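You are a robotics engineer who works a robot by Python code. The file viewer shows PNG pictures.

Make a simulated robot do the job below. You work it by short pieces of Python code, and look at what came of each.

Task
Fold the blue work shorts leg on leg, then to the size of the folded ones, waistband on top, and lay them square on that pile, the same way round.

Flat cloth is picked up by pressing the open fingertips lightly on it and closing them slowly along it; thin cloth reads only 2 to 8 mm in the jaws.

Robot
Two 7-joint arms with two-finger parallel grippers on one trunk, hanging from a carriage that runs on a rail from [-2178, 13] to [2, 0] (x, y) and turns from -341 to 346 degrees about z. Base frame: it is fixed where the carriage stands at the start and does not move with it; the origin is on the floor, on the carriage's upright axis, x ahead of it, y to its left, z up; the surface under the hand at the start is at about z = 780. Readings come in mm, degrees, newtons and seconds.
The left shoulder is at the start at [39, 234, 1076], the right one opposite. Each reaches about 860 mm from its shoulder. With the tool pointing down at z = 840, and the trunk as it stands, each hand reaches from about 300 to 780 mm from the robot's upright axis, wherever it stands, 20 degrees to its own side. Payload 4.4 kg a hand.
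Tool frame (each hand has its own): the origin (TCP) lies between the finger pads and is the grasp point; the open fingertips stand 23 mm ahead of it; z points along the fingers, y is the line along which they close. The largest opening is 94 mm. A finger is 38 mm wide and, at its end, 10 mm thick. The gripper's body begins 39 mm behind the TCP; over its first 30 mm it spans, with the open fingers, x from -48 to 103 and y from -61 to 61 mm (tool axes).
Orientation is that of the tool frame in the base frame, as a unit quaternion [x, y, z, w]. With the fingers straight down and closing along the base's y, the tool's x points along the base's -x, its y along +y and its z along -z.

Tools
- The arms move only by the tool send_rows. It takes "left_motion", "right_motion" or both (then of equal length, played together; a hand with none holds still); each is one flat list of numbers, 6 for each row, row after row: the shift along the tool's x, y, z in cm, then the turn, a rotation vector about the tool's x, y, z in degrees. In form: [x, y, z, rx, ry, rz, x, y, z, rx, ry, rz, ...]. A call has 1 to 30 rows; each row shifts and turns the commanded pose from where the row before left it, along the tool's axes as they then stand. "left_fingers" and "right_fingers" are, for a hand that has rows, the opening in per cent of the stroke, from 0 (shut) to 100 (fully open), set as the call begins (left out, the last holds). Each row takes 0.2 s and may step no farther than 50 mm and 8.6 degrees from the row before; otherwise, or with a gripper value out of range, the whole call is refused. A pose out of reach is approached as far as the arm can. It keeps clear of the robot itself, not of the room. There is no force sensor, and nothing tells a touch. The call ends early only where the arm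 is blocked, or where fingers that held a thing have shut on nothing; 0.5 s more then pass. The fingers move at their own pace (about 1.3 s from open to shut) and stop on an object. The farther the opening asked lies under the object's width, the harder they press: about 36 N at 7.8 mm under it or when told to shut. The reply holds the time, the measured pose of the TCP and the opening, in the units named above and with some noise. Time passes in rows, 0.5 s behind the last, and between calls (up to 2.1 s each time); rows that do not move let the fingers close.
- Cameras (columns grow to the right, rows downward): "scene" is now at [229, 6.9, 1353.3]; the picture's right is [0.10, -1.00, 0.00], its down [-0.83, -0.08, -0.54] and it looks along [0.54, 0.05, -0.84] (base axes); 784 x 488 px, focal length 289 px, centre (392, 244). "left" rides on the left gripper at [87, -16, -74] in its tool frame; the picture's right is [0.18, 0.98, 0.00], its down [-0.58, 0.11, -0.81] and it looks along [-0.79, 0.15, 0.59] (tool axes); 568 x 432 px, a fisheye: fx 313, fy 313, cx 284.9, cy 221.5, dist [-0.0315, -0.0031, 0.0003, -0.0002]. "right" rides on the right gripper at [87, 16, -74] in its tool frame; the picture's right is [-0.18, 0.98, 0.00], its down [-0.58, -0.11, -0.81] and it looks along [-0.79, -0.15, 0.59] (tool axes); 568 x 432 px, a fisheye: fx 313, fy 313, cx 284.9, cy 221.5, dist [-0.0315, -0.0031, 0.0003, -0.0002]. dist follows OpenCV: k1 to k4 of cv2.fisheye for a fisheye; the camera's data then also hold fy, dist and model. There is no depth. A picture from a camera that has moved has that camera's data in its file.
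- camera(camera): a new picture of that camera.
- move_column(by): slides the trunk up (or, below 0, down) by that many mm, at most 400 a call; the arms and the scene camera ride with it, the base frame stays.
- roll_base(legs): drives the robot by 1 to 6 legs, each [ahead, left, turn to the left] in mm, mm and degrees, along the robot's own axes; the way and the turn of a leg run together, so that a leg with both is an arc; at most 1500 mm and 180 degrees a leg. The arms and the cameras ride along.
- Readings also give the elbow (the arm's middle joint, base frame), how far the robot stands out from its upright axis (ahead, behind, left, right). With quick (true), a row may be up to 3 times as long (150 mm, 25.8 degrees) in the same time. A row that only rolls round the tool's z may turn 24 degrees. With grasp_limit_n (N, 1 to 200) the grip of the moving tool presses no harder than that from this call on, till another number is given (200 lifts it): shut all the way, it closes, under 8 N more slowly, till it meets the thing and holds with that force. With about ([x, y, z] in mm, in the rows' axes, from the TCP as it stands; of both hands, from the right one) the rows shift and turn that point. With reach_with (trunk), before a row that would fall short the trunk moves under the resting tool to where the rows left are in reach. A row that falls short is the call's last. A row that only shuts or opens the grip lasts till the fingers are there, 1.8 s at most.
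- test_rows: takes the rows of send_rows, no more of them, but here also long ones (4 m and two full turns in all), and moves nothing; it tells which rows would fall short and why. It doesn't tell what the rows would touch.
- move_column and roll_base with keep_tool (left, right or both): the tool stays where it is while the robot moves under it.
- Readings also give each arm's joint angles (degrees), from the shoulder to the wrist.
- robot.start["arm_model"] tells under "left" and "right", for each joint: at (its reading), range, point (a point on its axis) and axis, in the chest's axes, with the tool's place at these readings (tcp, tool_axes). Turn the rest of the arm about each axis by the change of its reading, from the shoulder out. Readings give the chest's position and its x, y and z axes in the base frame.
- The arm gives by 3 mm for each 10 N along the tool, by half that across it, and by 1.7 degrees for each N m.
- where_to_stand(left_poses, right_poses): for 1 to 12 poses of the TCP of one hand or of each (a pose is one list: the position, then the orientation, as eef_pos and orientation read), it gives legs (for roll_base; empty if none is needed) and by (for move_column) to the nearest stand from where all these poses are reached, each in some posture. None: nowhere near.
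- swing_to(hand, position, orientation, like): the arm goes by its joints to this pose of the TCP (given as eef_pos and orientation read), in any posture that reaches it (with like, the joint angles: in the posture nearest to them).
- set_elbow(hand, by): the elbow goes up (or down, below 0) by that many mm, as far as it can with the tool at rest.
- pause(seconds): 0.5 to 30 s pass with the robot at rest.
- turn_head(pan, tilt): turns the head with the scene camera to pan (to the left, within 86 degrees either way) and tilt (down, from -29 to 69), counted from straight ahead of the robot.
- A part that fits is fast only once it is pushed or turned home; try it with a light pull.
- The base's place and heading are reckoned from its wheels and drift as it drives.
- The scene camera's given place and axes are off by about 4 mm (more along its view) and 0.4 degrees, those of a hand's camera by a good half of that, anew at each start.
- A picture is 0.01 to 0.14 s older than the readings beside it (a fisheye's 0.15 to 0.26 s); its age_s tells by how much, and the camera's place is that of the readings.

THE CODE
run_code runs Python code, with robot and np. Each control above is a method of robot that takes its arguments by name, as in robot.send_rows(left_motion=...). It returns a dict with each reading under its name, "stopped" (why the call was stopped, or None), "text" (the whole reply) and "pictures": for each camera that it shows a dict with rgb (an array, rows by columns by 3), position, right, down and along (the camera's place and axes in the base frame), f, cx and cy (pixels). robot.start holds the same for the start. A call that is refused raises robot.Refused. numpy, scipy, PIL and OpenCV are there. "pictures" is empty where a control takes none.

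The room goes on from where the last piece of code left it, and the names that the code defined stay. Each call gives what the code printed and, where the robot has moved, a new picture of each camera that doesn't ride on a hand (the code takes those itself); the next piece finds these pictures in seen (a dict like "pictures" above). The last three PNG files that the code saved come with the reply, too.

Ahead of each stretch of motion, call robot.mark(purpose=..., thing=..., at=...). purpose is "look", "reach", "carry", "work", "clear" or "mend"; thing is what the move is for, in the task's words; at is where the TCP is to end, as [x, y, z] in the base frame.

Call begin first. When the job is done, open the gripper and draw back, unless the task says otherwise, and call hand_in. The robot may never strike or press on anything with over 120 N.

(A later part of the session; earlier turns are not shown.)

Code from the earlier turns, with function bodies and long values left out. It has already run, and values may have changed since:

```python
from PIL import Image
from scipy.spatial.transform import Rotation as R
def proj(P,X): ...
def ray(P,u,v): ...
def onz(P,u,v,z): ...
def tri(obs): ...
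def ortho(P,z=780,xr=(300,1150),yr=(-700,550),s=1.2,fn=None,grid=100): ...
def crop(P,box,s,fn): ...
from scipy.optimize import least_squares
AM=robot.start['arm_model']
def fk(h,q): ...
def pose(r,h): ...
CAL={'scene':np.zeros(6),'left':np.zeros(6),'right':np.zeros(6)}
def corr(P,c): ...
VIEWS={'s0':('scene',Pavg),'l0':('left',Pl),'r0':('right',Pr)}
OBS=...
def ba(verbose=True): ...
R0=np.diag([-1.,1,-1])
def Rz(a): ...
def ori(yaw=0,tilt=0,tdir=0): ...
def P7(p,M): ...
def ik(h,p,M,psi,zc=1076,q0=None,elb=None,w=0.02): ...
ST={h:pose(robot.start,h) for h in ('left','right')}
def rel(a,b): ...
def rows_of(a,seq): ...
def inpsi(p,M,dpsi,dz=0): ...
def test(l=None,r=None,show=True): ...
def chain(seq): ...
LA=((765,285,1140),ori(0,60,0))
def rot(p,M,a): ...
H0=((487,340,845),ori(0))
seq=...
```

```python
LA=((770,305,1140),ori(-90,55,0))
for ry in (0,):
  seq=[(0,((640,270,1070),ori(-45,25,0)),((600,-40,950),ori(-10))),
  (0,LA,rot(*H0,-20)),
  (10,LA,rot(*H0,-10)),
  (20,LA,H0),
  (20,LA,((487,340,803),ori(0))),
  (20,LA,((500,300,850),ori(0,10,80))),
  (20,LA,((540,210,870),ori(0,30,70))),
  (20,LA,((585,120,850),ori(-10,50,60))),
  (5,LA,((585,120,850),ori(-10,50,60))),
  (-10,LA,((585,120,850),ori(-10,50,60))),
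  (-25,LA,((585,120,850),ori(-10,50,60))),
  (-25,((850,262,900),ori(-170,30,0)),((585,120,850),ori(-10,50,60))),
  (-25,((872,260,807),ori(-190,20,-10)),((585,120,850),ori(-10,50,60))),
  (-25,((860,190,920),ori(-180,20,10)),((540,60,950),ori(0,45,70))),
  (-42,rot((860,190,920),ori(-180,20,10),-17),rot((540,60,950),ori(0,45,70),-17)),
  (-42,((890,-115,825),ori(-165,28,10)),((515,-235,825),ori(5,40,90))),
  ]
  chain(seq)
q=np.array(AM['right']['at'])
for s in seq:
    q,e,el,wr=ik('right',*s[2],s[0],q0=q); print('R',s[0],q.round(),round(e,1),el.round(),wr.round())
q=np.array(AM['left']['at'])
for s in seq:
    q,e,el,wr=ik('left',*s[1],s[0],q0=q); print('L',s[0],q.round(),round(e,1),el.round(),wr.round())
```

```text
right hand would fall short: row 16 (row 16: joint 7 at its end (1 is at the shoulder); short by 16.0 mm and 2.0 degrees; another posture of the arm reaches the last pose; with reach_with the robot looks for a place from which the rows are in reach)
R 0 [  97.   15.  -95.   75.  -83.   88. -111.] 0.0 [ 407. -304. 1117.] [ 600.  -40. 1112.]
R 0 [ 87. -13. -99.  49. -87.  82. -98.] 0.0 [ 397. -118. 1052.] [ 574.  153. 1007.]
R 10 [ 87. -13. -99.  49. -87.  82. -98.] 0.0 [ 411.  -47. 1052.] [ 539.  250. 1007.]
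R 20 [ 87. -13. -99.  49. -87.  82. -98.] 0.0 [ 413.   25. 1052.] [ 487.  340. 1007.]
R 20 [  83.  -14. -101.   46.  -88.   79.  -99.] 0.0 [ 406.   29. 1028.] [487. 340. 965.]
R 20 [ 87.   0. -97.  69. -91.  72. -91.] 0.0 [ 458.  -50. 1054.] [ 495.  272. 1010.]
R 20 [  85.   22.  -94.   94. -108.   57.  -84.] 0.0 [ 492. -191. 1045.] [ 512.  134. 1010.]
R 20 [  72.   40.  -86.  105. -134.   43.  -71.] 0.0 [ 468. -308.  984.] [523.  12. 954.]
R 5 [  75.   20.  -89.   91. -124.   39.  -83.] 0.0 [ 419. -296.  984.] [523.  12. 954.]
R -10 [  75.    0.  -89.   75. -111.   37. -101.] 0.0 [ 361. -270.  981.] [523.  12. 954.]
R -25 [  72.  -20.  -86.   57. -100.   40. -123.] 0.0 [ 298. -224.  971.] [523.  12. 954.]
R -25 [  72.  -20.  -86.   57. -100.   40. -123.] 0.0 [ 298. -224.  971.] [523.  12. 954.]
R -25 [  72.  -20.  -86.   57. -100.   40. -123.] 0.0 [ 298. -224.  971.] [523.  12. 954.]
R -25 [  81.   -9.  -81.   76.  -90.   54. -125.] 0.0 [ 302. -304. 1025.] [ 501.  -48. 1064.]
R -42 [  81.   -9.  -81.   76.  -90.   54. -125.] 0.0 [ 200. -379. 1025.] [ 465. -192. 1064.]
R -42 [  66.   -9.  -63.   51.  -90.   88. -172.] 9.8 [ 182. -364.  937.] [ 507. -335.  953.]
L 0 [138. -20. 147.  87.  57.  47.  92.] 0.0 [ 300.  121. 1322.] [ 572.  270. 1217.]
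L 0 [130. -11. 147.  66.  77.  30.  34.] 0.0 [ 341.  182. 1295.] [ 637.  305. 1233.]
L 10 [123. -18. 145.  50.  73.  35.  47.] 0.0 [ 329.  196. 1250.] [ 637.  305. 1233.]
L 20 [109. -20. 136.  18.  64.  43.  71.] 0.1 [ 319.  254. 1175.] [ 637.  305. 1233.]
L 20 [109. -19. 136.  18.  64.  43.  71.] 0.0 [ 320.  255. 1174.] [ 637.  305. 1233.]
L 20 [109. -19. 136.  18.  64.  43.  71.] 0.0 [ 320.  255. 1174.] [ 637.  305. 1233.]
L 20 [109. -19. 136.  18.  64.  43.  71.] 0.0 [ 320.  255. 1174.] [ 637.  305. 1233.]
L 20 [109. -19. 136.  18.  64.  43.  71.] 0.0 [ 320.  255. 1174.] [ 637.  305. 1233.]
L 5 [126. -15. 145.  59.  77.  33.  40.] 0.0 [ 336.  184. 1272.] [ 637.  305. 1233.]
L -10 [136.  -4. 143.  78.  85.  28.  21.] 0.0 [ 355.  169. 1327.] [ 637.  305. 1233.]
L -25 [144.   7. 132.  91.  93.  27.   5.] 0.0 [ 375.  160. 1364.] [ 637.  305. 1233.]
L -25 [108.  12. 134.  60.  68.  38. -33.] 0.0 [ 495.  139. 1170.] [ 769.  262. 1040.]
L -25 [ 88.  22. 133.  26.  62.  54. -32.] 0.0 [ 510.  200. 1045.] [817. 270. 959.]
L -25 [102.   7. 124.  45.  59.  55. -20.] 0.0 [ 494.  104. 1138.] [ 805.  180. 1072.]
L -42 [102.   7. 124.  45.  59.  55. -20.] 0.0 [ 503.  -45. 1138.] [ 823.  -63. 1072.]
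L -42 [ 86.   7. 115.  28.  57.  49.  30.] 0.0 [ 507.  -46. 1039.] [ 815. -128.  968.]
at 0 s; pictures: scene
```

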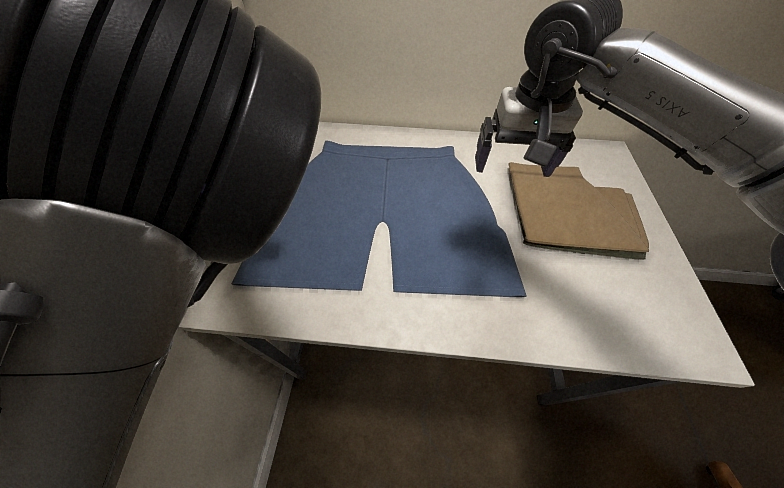

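```python
from scipy.interpolate import CubicSpline, PchipInterpolator
from scipy.spatial.transform import RotationSpline
def path(a,wps,n,ts=None,ease=0.2):
    K=[(np.asarray(a[0],float),a[1])]+[(np.asarray(w[0],float),w[1]) for w in wps]
    if ts is None:
        c=[max(np.linalg.norm(K[i+1][0]-K[i][0])/45,np.degrees(R.from_matrix(K[i][1].T@K[i+1][1]).magnitude())/8,1e-3) for i in range(len(K)-1)]
        t=np.r_[0,np.cumsum(c)]
    else: t=np.r_[0,ts]
    t=t/t[-1]
    ps=PchipInterpolator(t,np.array([k[0] for k in K])); rs=RotationSpline(t,R.from_matrix(np.array([k[1] for k in K])))
    m=(np.arange(n)+.5)/n; v=np.minimum(1,np.minimum(m,1-m)/ease+0.15) if ease else np.ones(n); u=np.cumsum(v)/v.sum(); u[-1]=1
    return [(ps(x),rs(x).as_matrix()) for x in u]
LAST=[robot.start]
def show(r):
    LAST.append(r)
    print('t',r['clock'],'stopped',r['stopped'],'base',r['robot x, y, heading'],'chest z',r['chest position'][2],'out',r['stands out'])
    for h in ('left','right'):
        p,M=pose(r,h); print(h,p,'err',(p-ST[h][0]).round(1),np.degrees(R.from_matrix(M@ST[h][1].T).as_rotvec()).round(1),'grip',r[h+'_grip_width'],'q',np.round(r[h+'_joint angles']),'elb',r[h+'_elbow'])
def steps(rows):
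    a=np.array(rows).reshape(-1,6); return np.linalg.norm(a[:,:3],axis=1).max()*10,np.linalg.norm(a[:,3:],axis=1).max()
def go(l=None,r=None,lf=None,rf=None,check=True,**kw):
    k=dict(kw)
    if l: k['left_motion']=rows_of(ST['left'],l)
    if r: k['right_motion']=rows_of(ST['right'],r)
    if check:
        t=test(l,r,show=False)
        if 'every row is in reach' not in t: raise Exception(t)
    if lf is not None: k['left_fingers']=lf
    if rf is not None: k['right_fingers']=rf
    res=robot.send_rows(**k)
    if l: ST['left']=(np.asarray(l[-1][0],float),l[-1][1])
    if r: ST['right']=(np.asarray(r[-1][0],float),r[-1][1])
    show(res); return res
def sync(res):
    for h in ('left','right'): ST[h]=pose(res,h)
def snap(c,n=4):
    ps=[robot.camera(camera=c)['pictures'][c] for i in range(n)]
    Q=dict(ps[-1]); Q['rgb']=np.mean([p['rgb'].astype(float) for p in ps],0).astype(np.uint8)
    for k in ('position','right','down','along'): Q[k]=np.mean([p[k] for p in ps],0)
    return Q
def big(P,fn,s=2.4,gam=1.0):
    a=(255*(P['rgb']/255.)**gam).astype(np.uint8); im=Image.fromarray(a); im=im.resize((int(im.width*s),int(im.height*s)),Image.BICUBIC); im.save(fn); return im
LA=((770,305,1140),ori(-180,55,0))
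H0=((488,338,850),ori(2))
l=path(ST['left'],[((650,272,1075),ori(-90,25,0)),LA],27,ease=0.1)
r=path(ST['right'],[((603,-110,985),ori(-5)),((596,10,890),ori(-12)),rot(*H0,-20)],27,ts=[.35,.7,1])
print(steps(rows_of(ST['left'],l)),steps(rows_of(ST['right'],r)))
test(l[::2]+[LA]+[inpsi(*LA,10),inpsi(*LA,20)],r[::2]+[r[-1]]*3)
test(l,r)
```

```text
(np.float64(11.907798664982653), np.float64(7.597315389980342)) (np.float64(21.710359549109736), np.float64(0.9107135729477922))
every row is in reach
every row is in reach
at 0 s; pictures: scene
```

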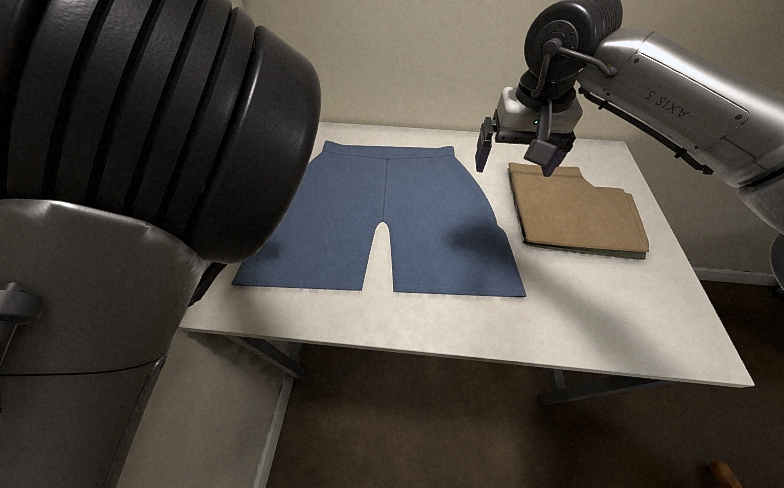

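```python
robot.mark(purpose='reach',thing='left hem corner of the blue work shorts',at=[488,338,803])
res=go(l,r,lf=60,rf=60)
A={c:snap(c) for c in ('scene','left','right')}
big(A['left'],'a_l.png');big(A['right'],'a_r.png');big(A['scene'],'a_s.png',2)
```

```text
t 5.9 stopped None base [-1.2, 2.7, 0.0] chest z 1075.5 out [800.0, 90.0, 360.0, 300.0]
left [ 769.6  305.2 1140. ] err [-0.4  0.2 -0. ] [-0.1  0.1  0.1] grip 56.0 q [130. -11. 146.  66.  78.  31. -56.] elb [341.0, 179.9, 1292.0]
right [574.8 151.  850.9] err [0.6 0.3 0.9] [0.  0.2 0.1] grip 56.0 q [  87.  -13.  -98.   49.  -87.   83. -100.] elb [396.0, -119.0, 1053.0]
at 6 s; pictures: scene, a_l.png, a_r.png, a_s.png
```

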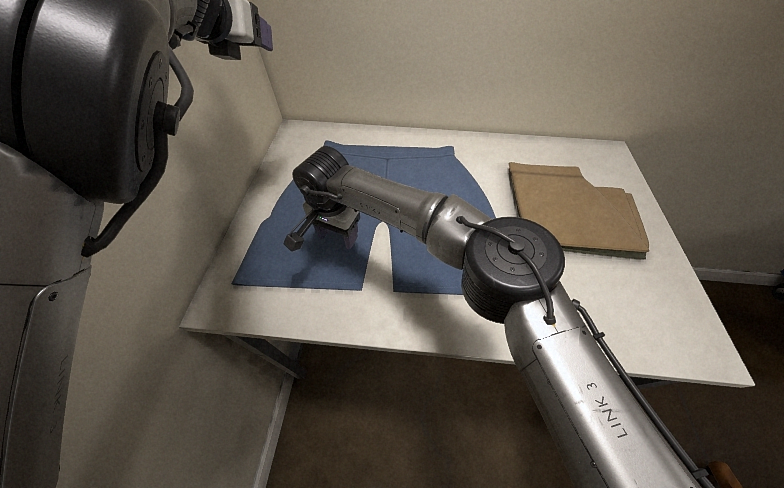

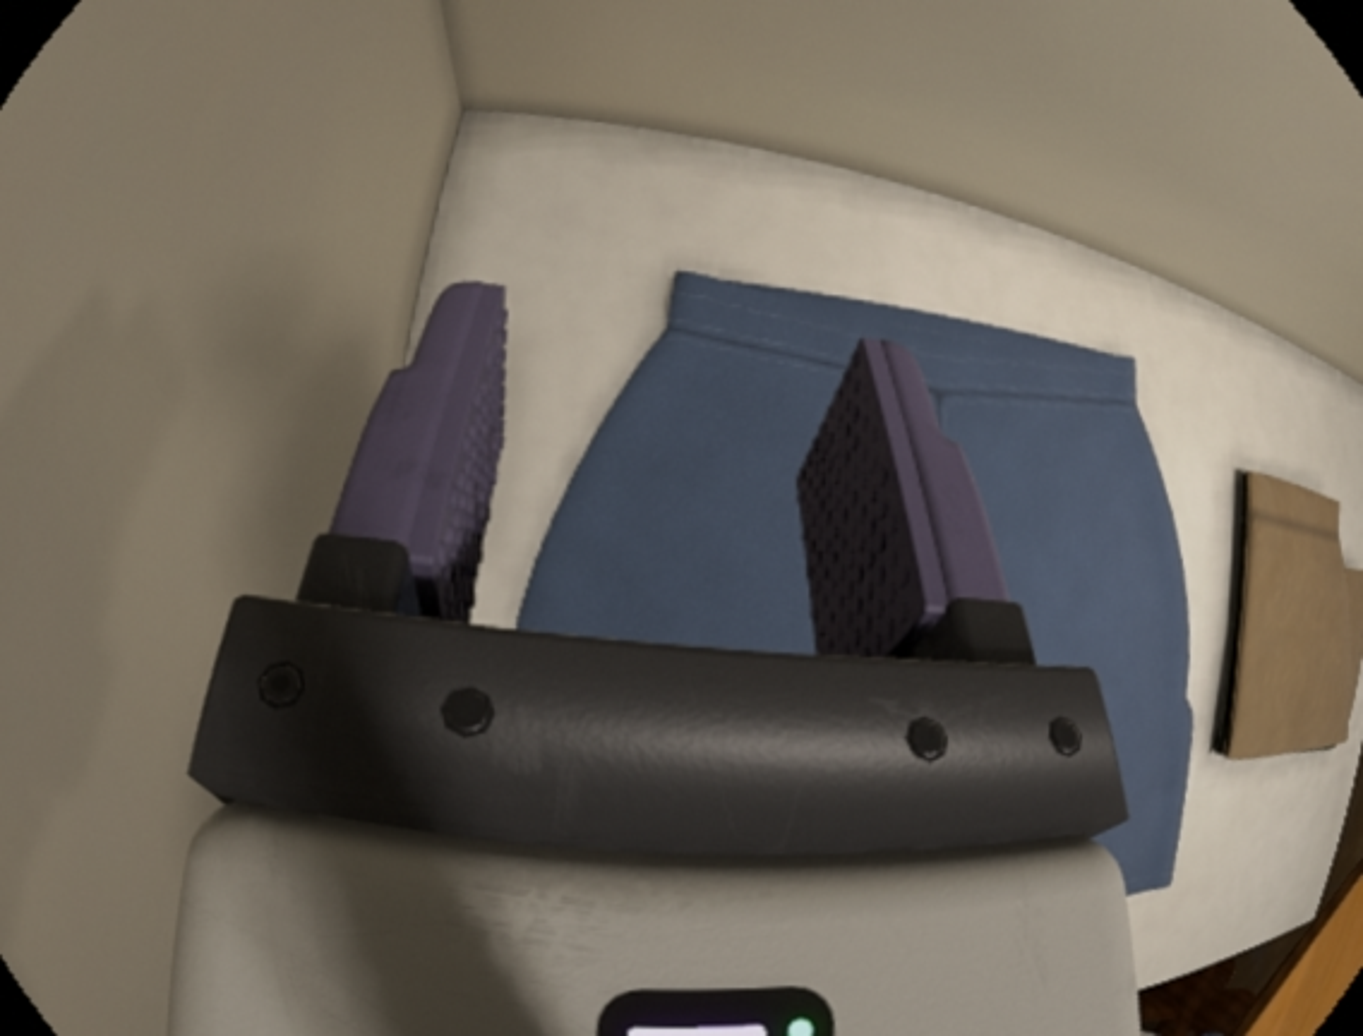

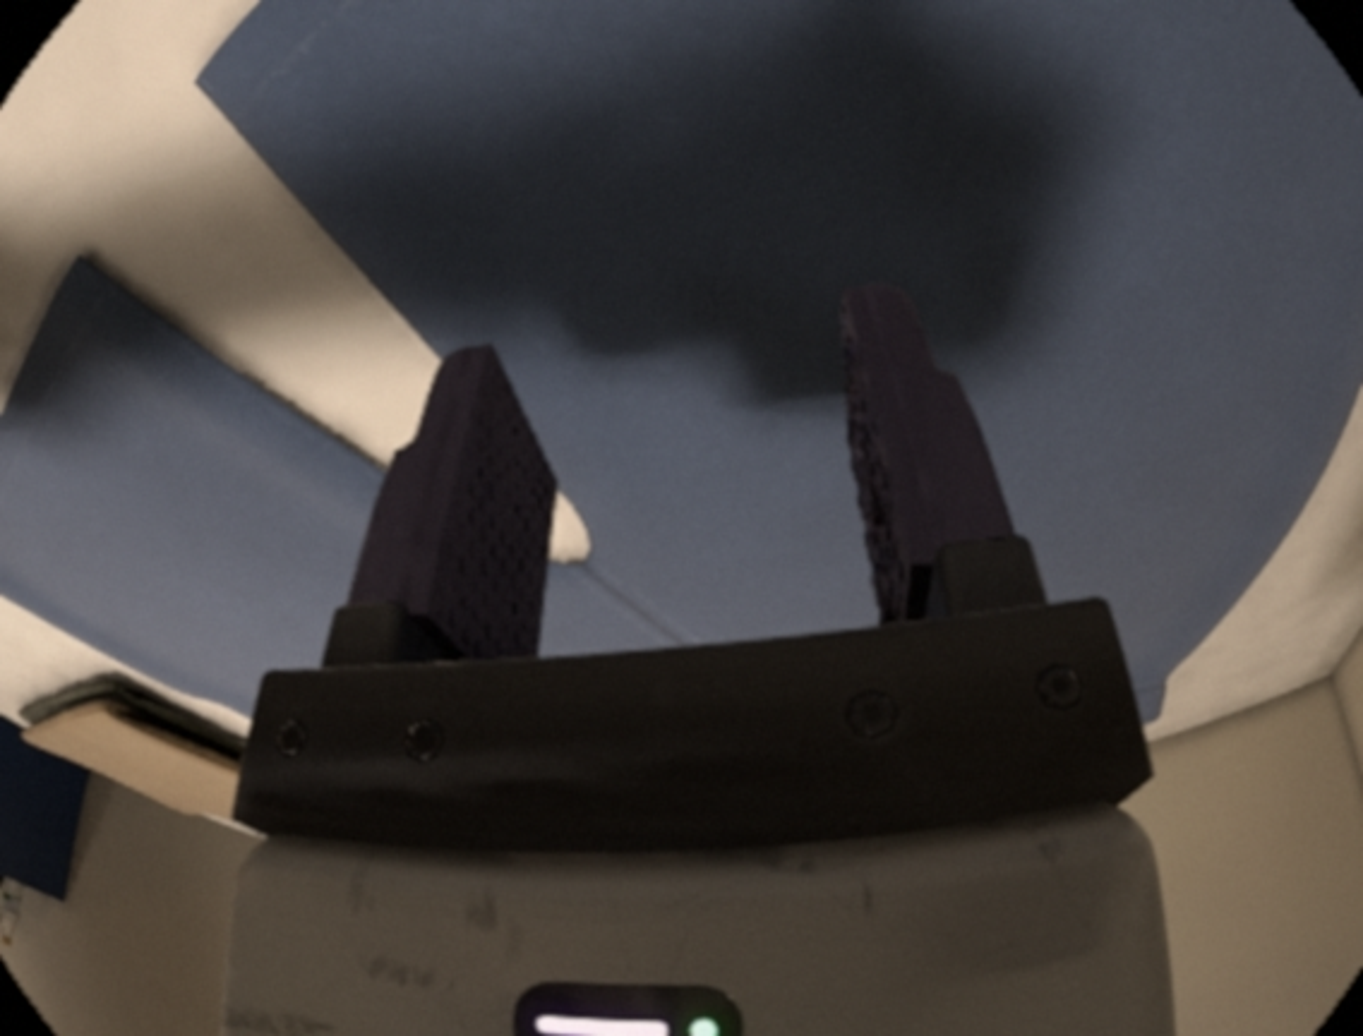

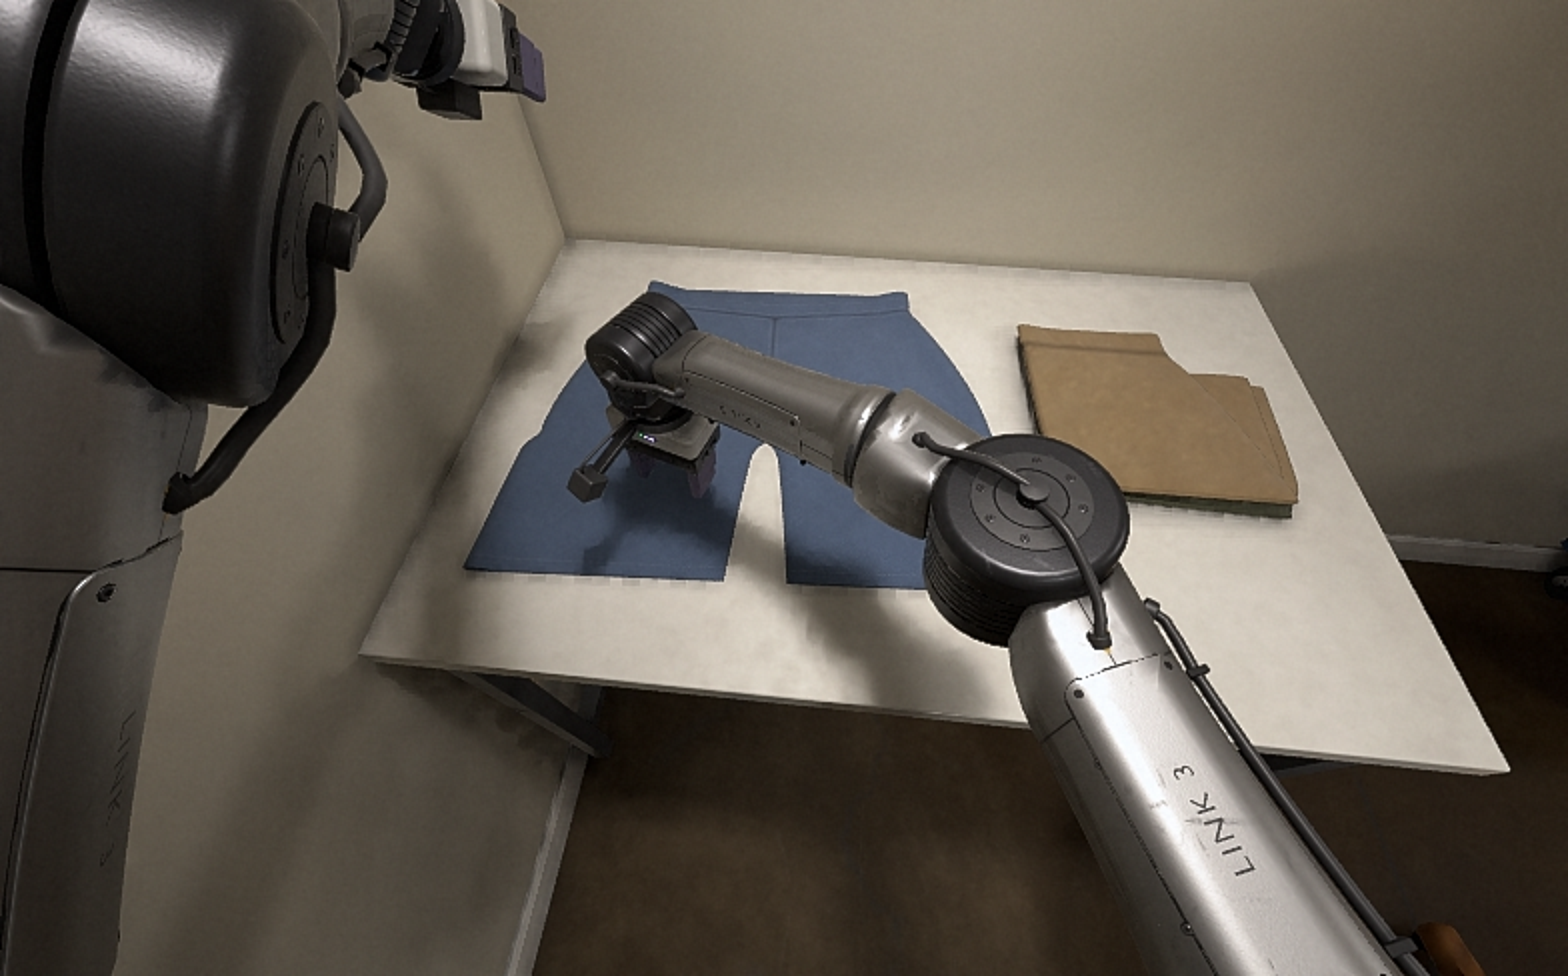

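```python
VIEWS.update({'l1':('left',A['left']),'r1':('right',A['right']),'s1':('scene',A['scene'])})
def add(v,s,**k):
    for n,uv in k.items(): OBS.setdefault(n,{})[v]=(uv[0]/s,uv[1]/s)
add('s0',1,hemLi=(362,290.5),hemRi=(393.5,291.6),hemRo=(526.3,296.4),seamtop=(387.6,159.6),wcR=(453.3,146.7),tanWR=(578.8,167.4),tanNL=(525.8,240.3))
add('l1',2.4,wcL=(677,271),wbL=(668,329),wcR=(1134,358),wbR=(1136,403),seamtop=(940,392),hemRo=(1171,885),tabFL=(463,110),tanFL=(1250,473),tanWR=(1339,502),tanNL=(1229,756),tabNR=(1315,917))
add('r1',2.4,hemLi=(196,81),hemRi=(80,256),crotch=(583,561),wbL=(1167,677),tanNR=(21,735),grnNR=(24,716))
add('s1',2,tabFL=(569,238),tabNR=(1508,770))
add('r0',1,tabFL=(555,209.5),wcR=(342.5,210.7))
ZP={}
PT=ba()
crop(A['left'],(480,170,568,340),7,'c1.png'); crop(A['right'],(0,265,120,355),10,'c2.png')
Ls=corr(A['left'],CAL['left']); ortho(Ls,z=783,fn='o_l.png')
```

```text
rms 0.77 max 4.4 finger [18.  47.8 23. ]
scene [ 5.54 -0.18 -6.69 -0.07  0.29  0.2 ]
left [ 2.69 -1.39  1.34  0.17  0.15  0.17]
right [ 0.4  -1.93  0.21  0.11  0.02  0.2 ]
crotch [664.2  62.9 780.6] [1.1 0.8 1.4]
notchRo [ 659.8 -240.3  779.3] [3.2 2.1 6.4]
notchRi [ 680.7 -223.5  778.7] [3.9 2.  7.1]
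wbL [905.8 271.6 784.7] [1.7 0.6 2. ]
wbR [ 925.3 -122.6  782.8] [2.4 1.9 2.7]
wcL [945.2 269.9 791.6] [2.1 0.9 2.6]
tanNR [ 617.4 -545.8  805.8] [2.3 2.8 2.9]
grnNR [ 607.  -545.1  790.5] [2.4 3.2 3.3]
tanFL [ 886.7 -271.1  801.5] [2.6 1.9 2.8]
tanHem [ 801.  -577.1  797.8] [6.8 8.7 7.6]
hemLi [473.9  87.5 780.7] [1.  1.3 2. ]
hemRi [477.6  19.4 781.6] [1.1 1.6 1.7]
hemRo [ 489.5 -260.8  786.3] [2.  2.3 3.6]
seamtop [895.4  73.  779.9] [2.2 1.9 3.8]
wcR [ 964.  -120.9  783.5] [2.4 1.6 2.6]
tanWR [ 884.9 -460.2  802.9] [3.2 3.7 3.5]
tanNL [ 623.7 -275.1  805. ] [2.1 2.5 3.5]
tabFL [1061.9  439.4  777.6] [4.7 2.1 5.1]
tabNR [ 357.2 -653.2  776.8] [2.5 6.2 5. ]
at 6 s; pictures: c1.png, c2.png, o_l.png
```

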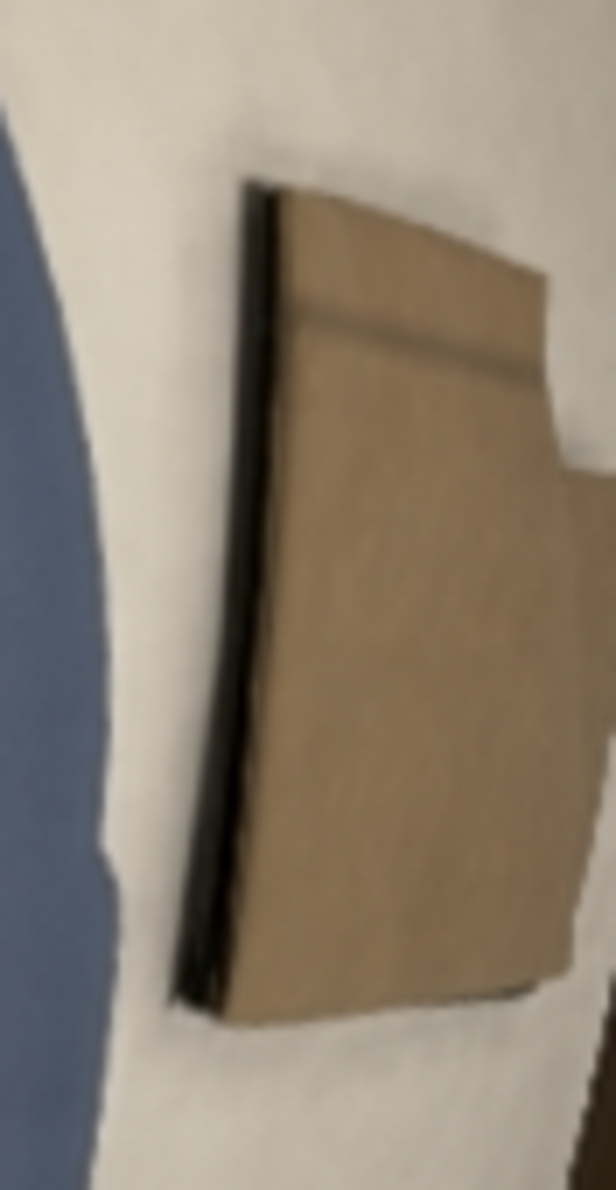

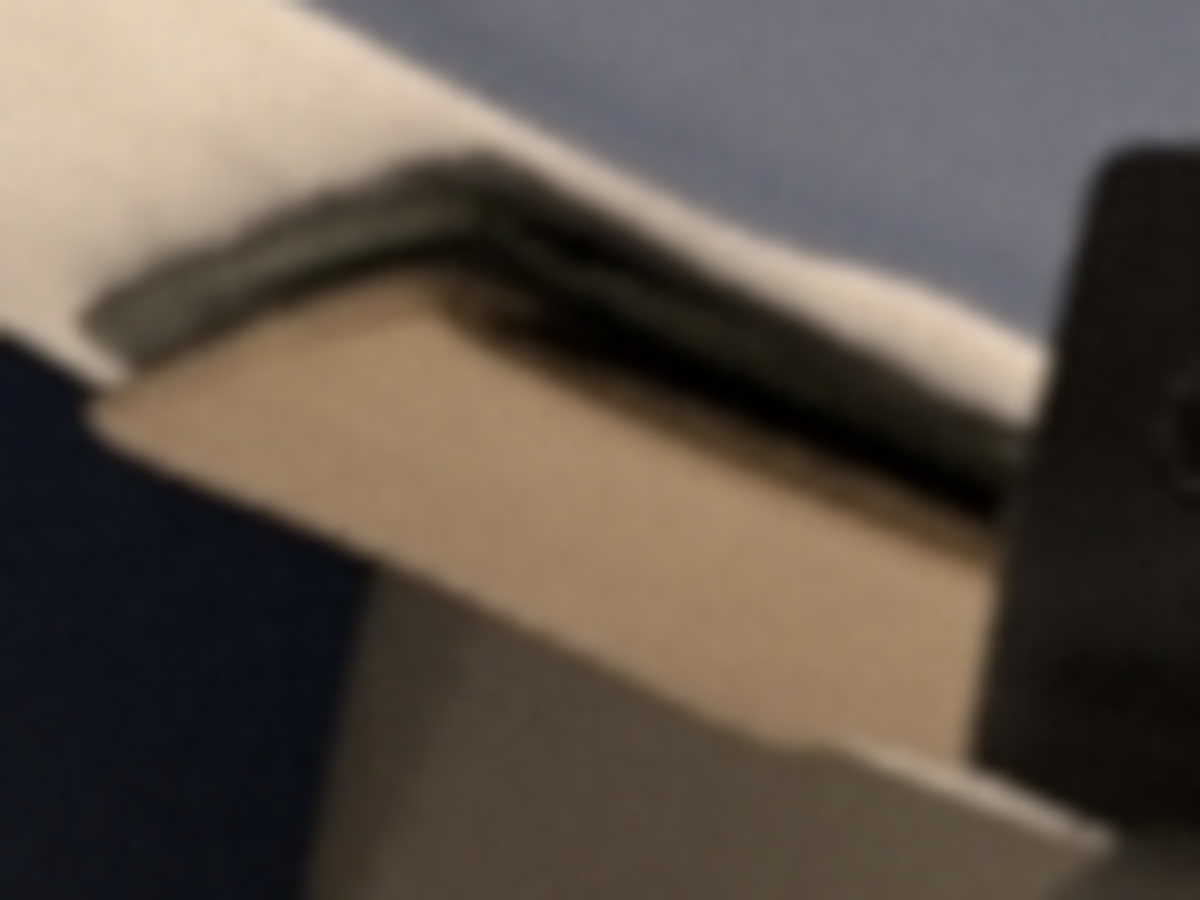

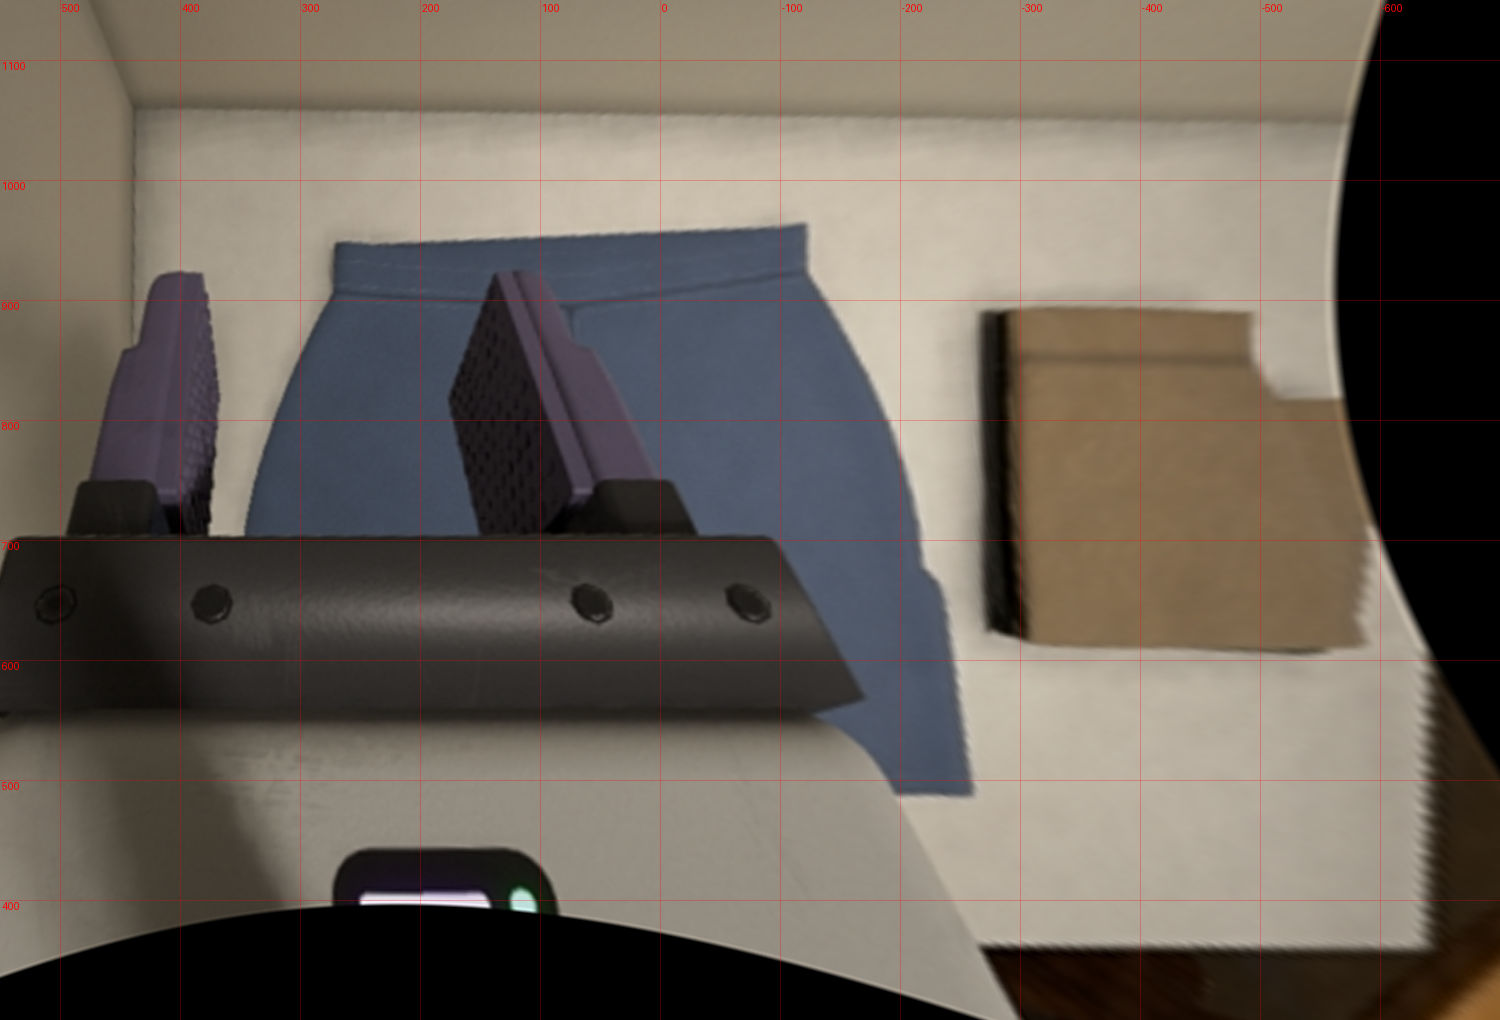

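```python
res=robot.roll_base(legs=[[0,0,20]],keep_tool='left'); print(res['text']); show(res); sync(res)
B={c:snap(c) for c in ('scene','left','right')}
big(B['right'],'a_r.png',gam=0.8);big(B['scene'],'a_s.png',2)
ortho(corr(B['right'],CAL['right']),z=782,xr=(380,700),yr=(200,480),s=3.5,fn='o_r.png',grid=20)
```

```text
clock: 9.4
left_eef_pos: [770.5, 303.5, 1140.1]
left_orientation: [0.887, 0.0, 0.461, 0.0]
left_grip_width: 56.0
left_joint angles: [106.9, -18.9, 125.1, 13.5, 71.8, 45.6, -16.7]
left_elbow: [321.0, 263.0, 1166.0]
right_eef_pos: [489.3, 338.0, 850.9]
right_orientation: [-0.017, 1.0, 0.0, -0.002]
right_grip_width: 56.0
right_joint angles: [87.0, -13.1, -98.2, 48.8, -87.1, 82.4, -100.1]
right_elbow: [413.0, 23.0, 1054.0]
trunk travel left (down, up): [-374.0, 396.0]
robot x, y, heading: [-4.6, 0.8, 20.1]
stands out: [870.0, 90.0, 310.0, 300.0]
chest position: [-1.2, -0.0, 1077.4]
chest axes: [[0.9402, 0.3406, 0.0001], [-0.3406, 0.9402, -0.0001], [-0.0001, 0.0001, 1.0]]
head pan, tilt: [5.6, 57.0]
t 9.4 stopped None base [-4.6, 0.8, 20.1] chest z 1077.4 out [870.0, 90.0, 310.0, 300.0]
left [ 770.5  303.5 1140.1] err [ 0.5 -1.5  0.1] [-0.   0.1  0. ] grip 56.0 q [107. -19. 125.  14.  72.  46. -17.] elb [321.0, 263.0, 1166.0]
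right [489.3 338.  850.9] err [-84.9 187.3   0.9] [ 0.   0.2 19.9] grip 56.0 q [  87.  -13.  -98.   49.  -87.   82. -100.] elb [413.0, 23.0, 1054.0]
at 9 s; pictures: scene, a_r.png, a_s.png, o_r.png
```

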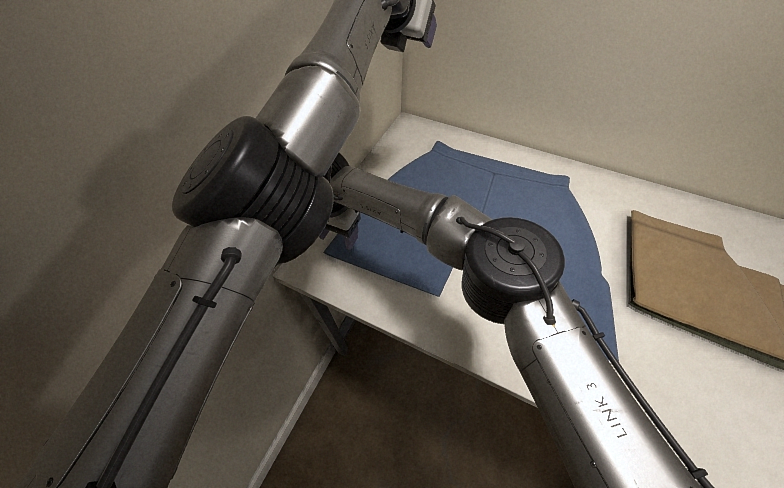

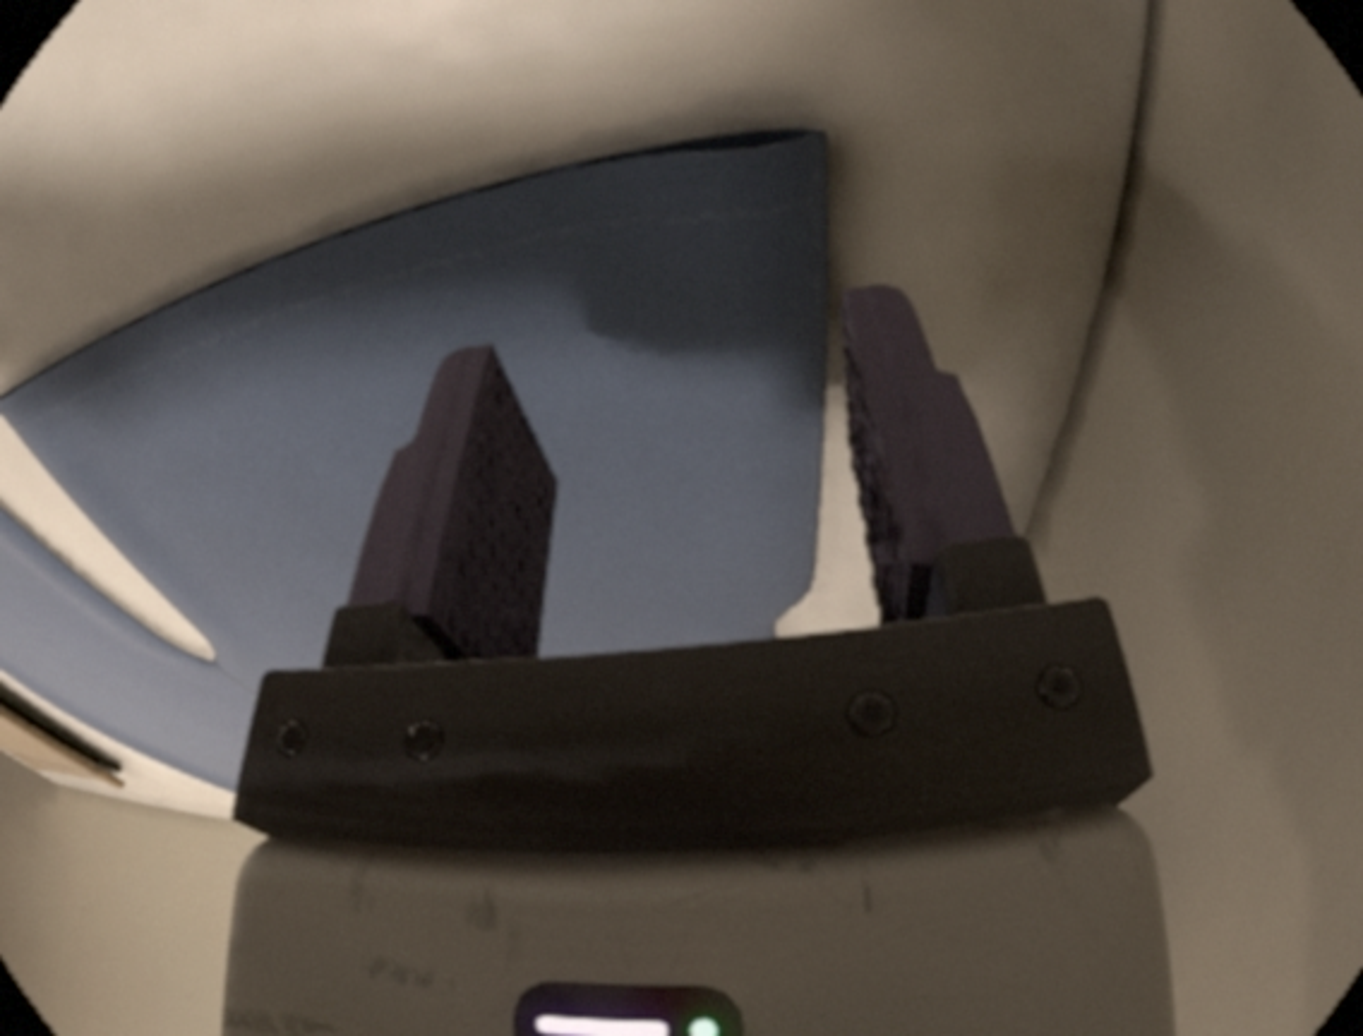

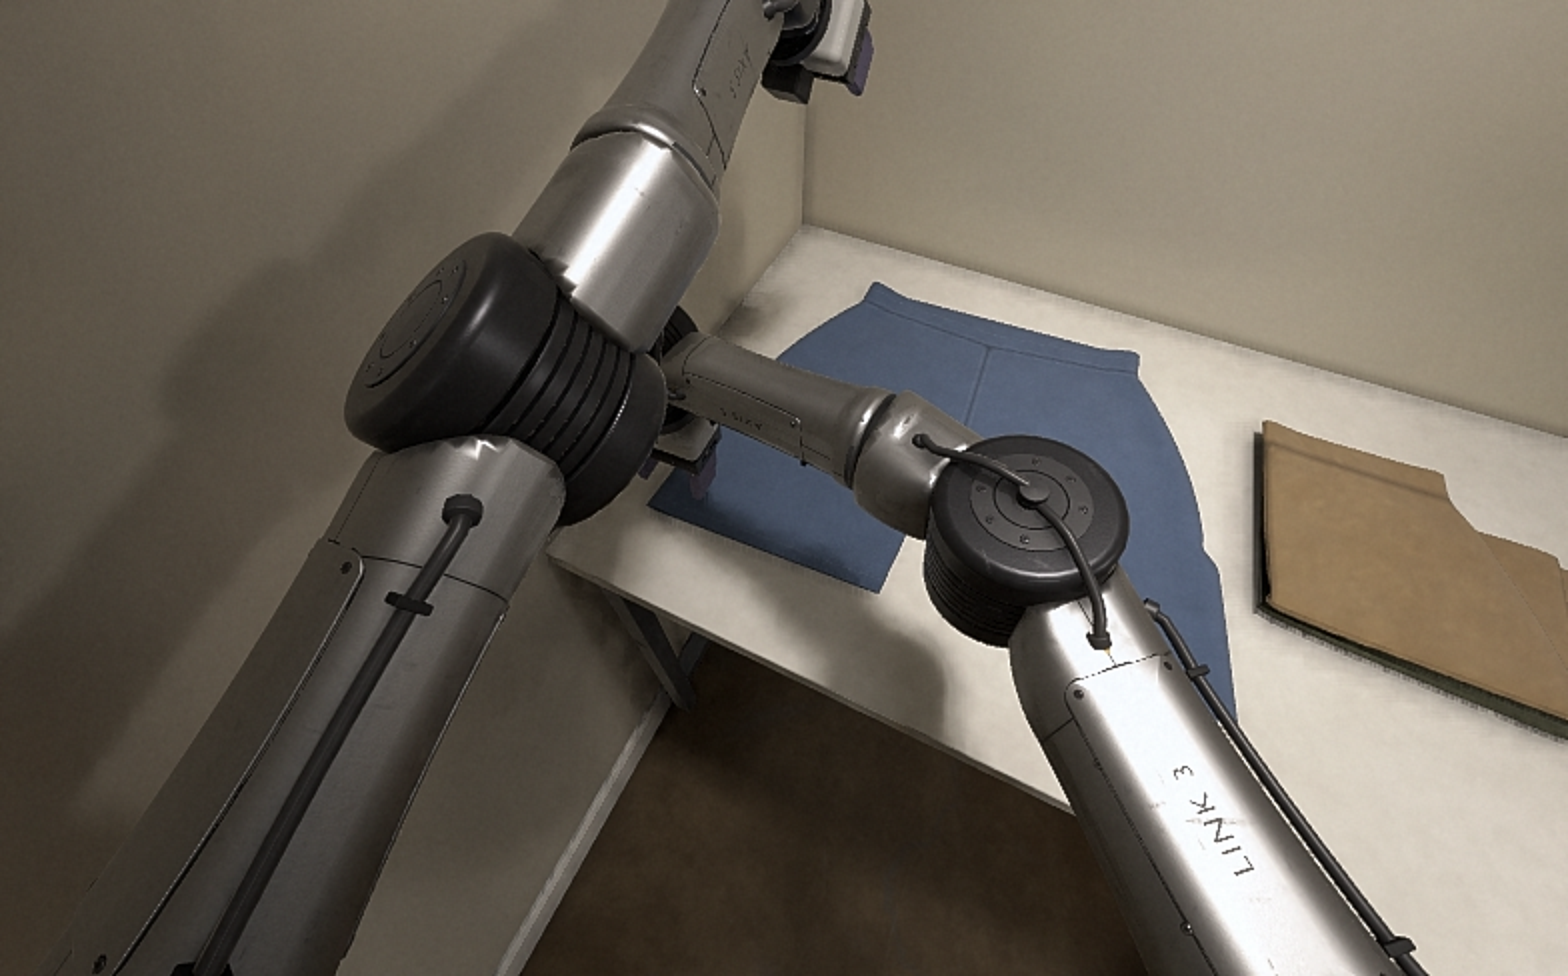

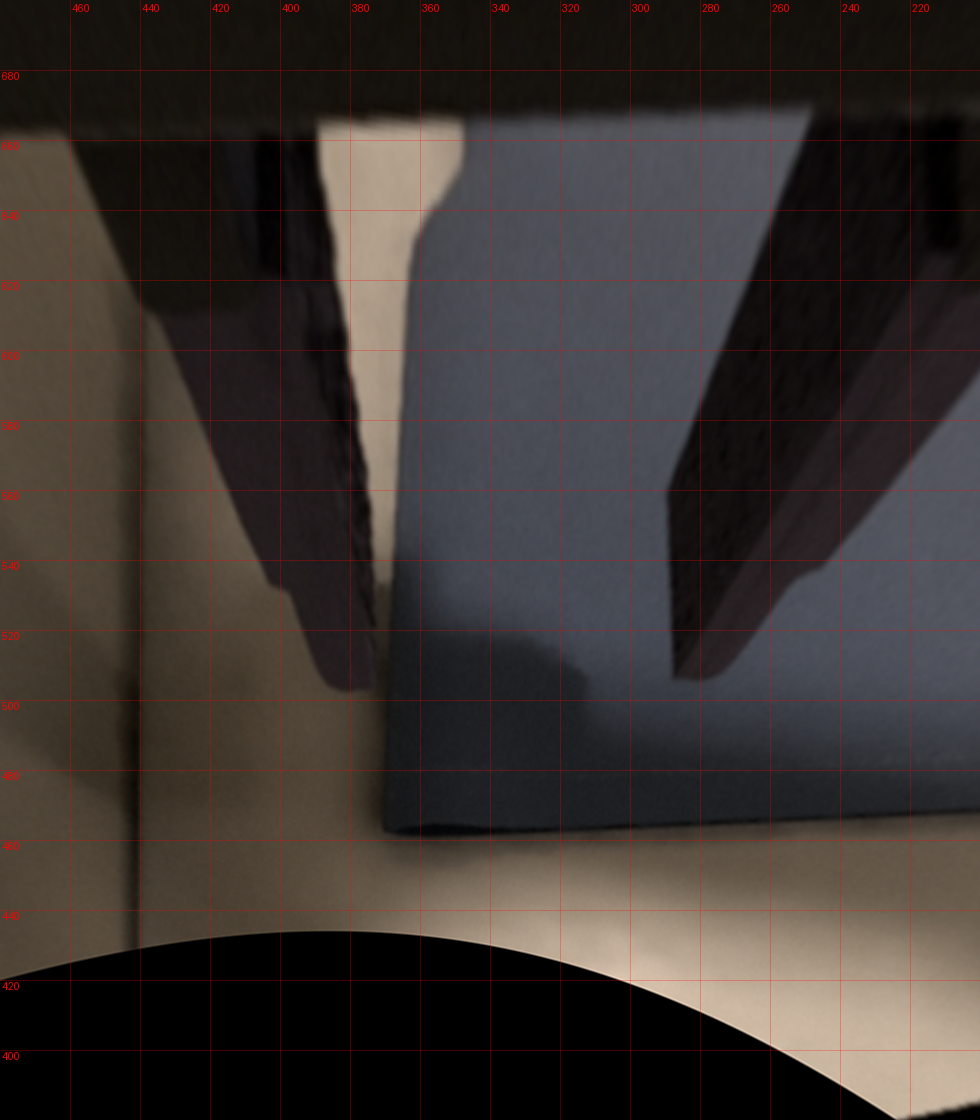

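```python
HP=(np.array([488,336.5,801.0]),ori(1))
r=path(ST['right'],[HP],6,ease=0.5)
print([round(x[0][2],1) for x in r])
res=go(r=r)
C=snap('right'); big(C,'a_r.png',gam=0.7)
```

```text
[np.float64(846.8), np.float64(838.5), np.float64(826.0), np.float64(813.4), np.float64(805.1), np.float64(801.0)]
t 10.9 stopped None base [-4.6, 0.8, 20.1] chest z 1077.6 out [870.0, 90.0, 310.0, 300.0]
left [ 770.7  304.2 1140.3] err [0.2 0.7 0.2] [-0.1  0.   0.1] grip 56.0 q [107. -19. 125.  13.  72.  46. -17.] elb [321.0, 263.0, 1165.0]
right [488.1 337.3 805.3] err [0.1 0.8 4.3] [ 0.  -0.2 -0.1] grip 56.2 q [  83.  -14. -100.   47.  -89.   79. -100.] elb [407.0, 26.0, 1029.0]
at 11 s; pictures: scene, a_r.png
```

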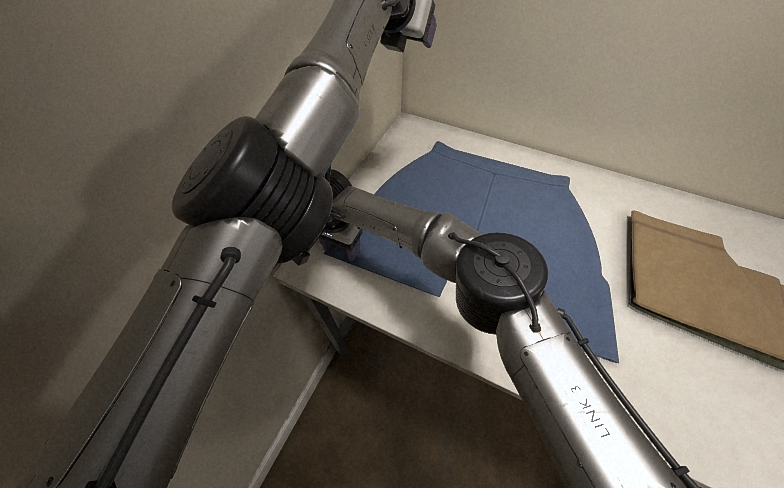

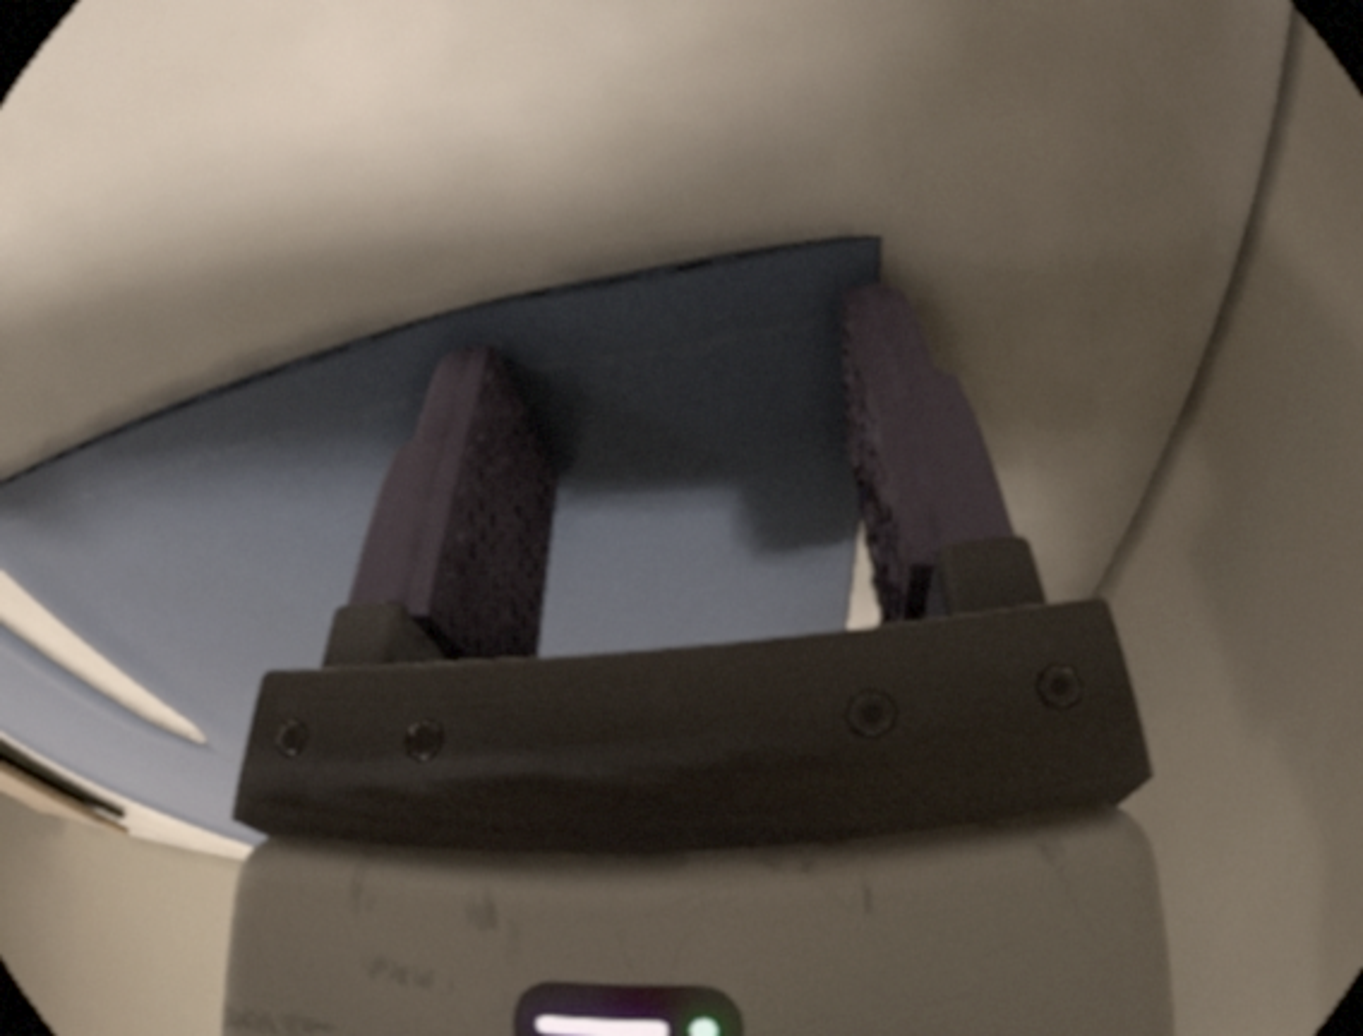

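```python
p=ST['right'][0]; M=ST['right'][1]
r=[(p+[0,-dy,dz],M) for dy,dz in ((5,1),(11,1.5),(17,1.5),(22,1.5),(23,1.5),(23,1.5))]
res=go(r=r,rf=0)
C=snap('right'); big(C,'a_r.png',gam=0.7)
```

```text
t 12.6 stopped None base [-4.6, 0.8, 20.1] chest z 1077.3 out [870.0, 90.0, 310.0, 300.0]
left [ 770.8  303.9 1140.3] err [0.3 0.4 0.2] [-0.2  0.   0. ] grip 56.0 q [107. -19. 125.  13.  72.  46. -16.] elb [321.0, 264.0, 1165.0]
right [488.8 313.1 805.4] err [ 0.8 -0.4  2.9] [ 0.1  0.  -0.1] grip 11.1 q [  84.   -9. -101.   56.  -90.   78.  -96.] elb [428.0, -2.0, 1032.0]
at 13 s; pictures: scene, a_r.png
```

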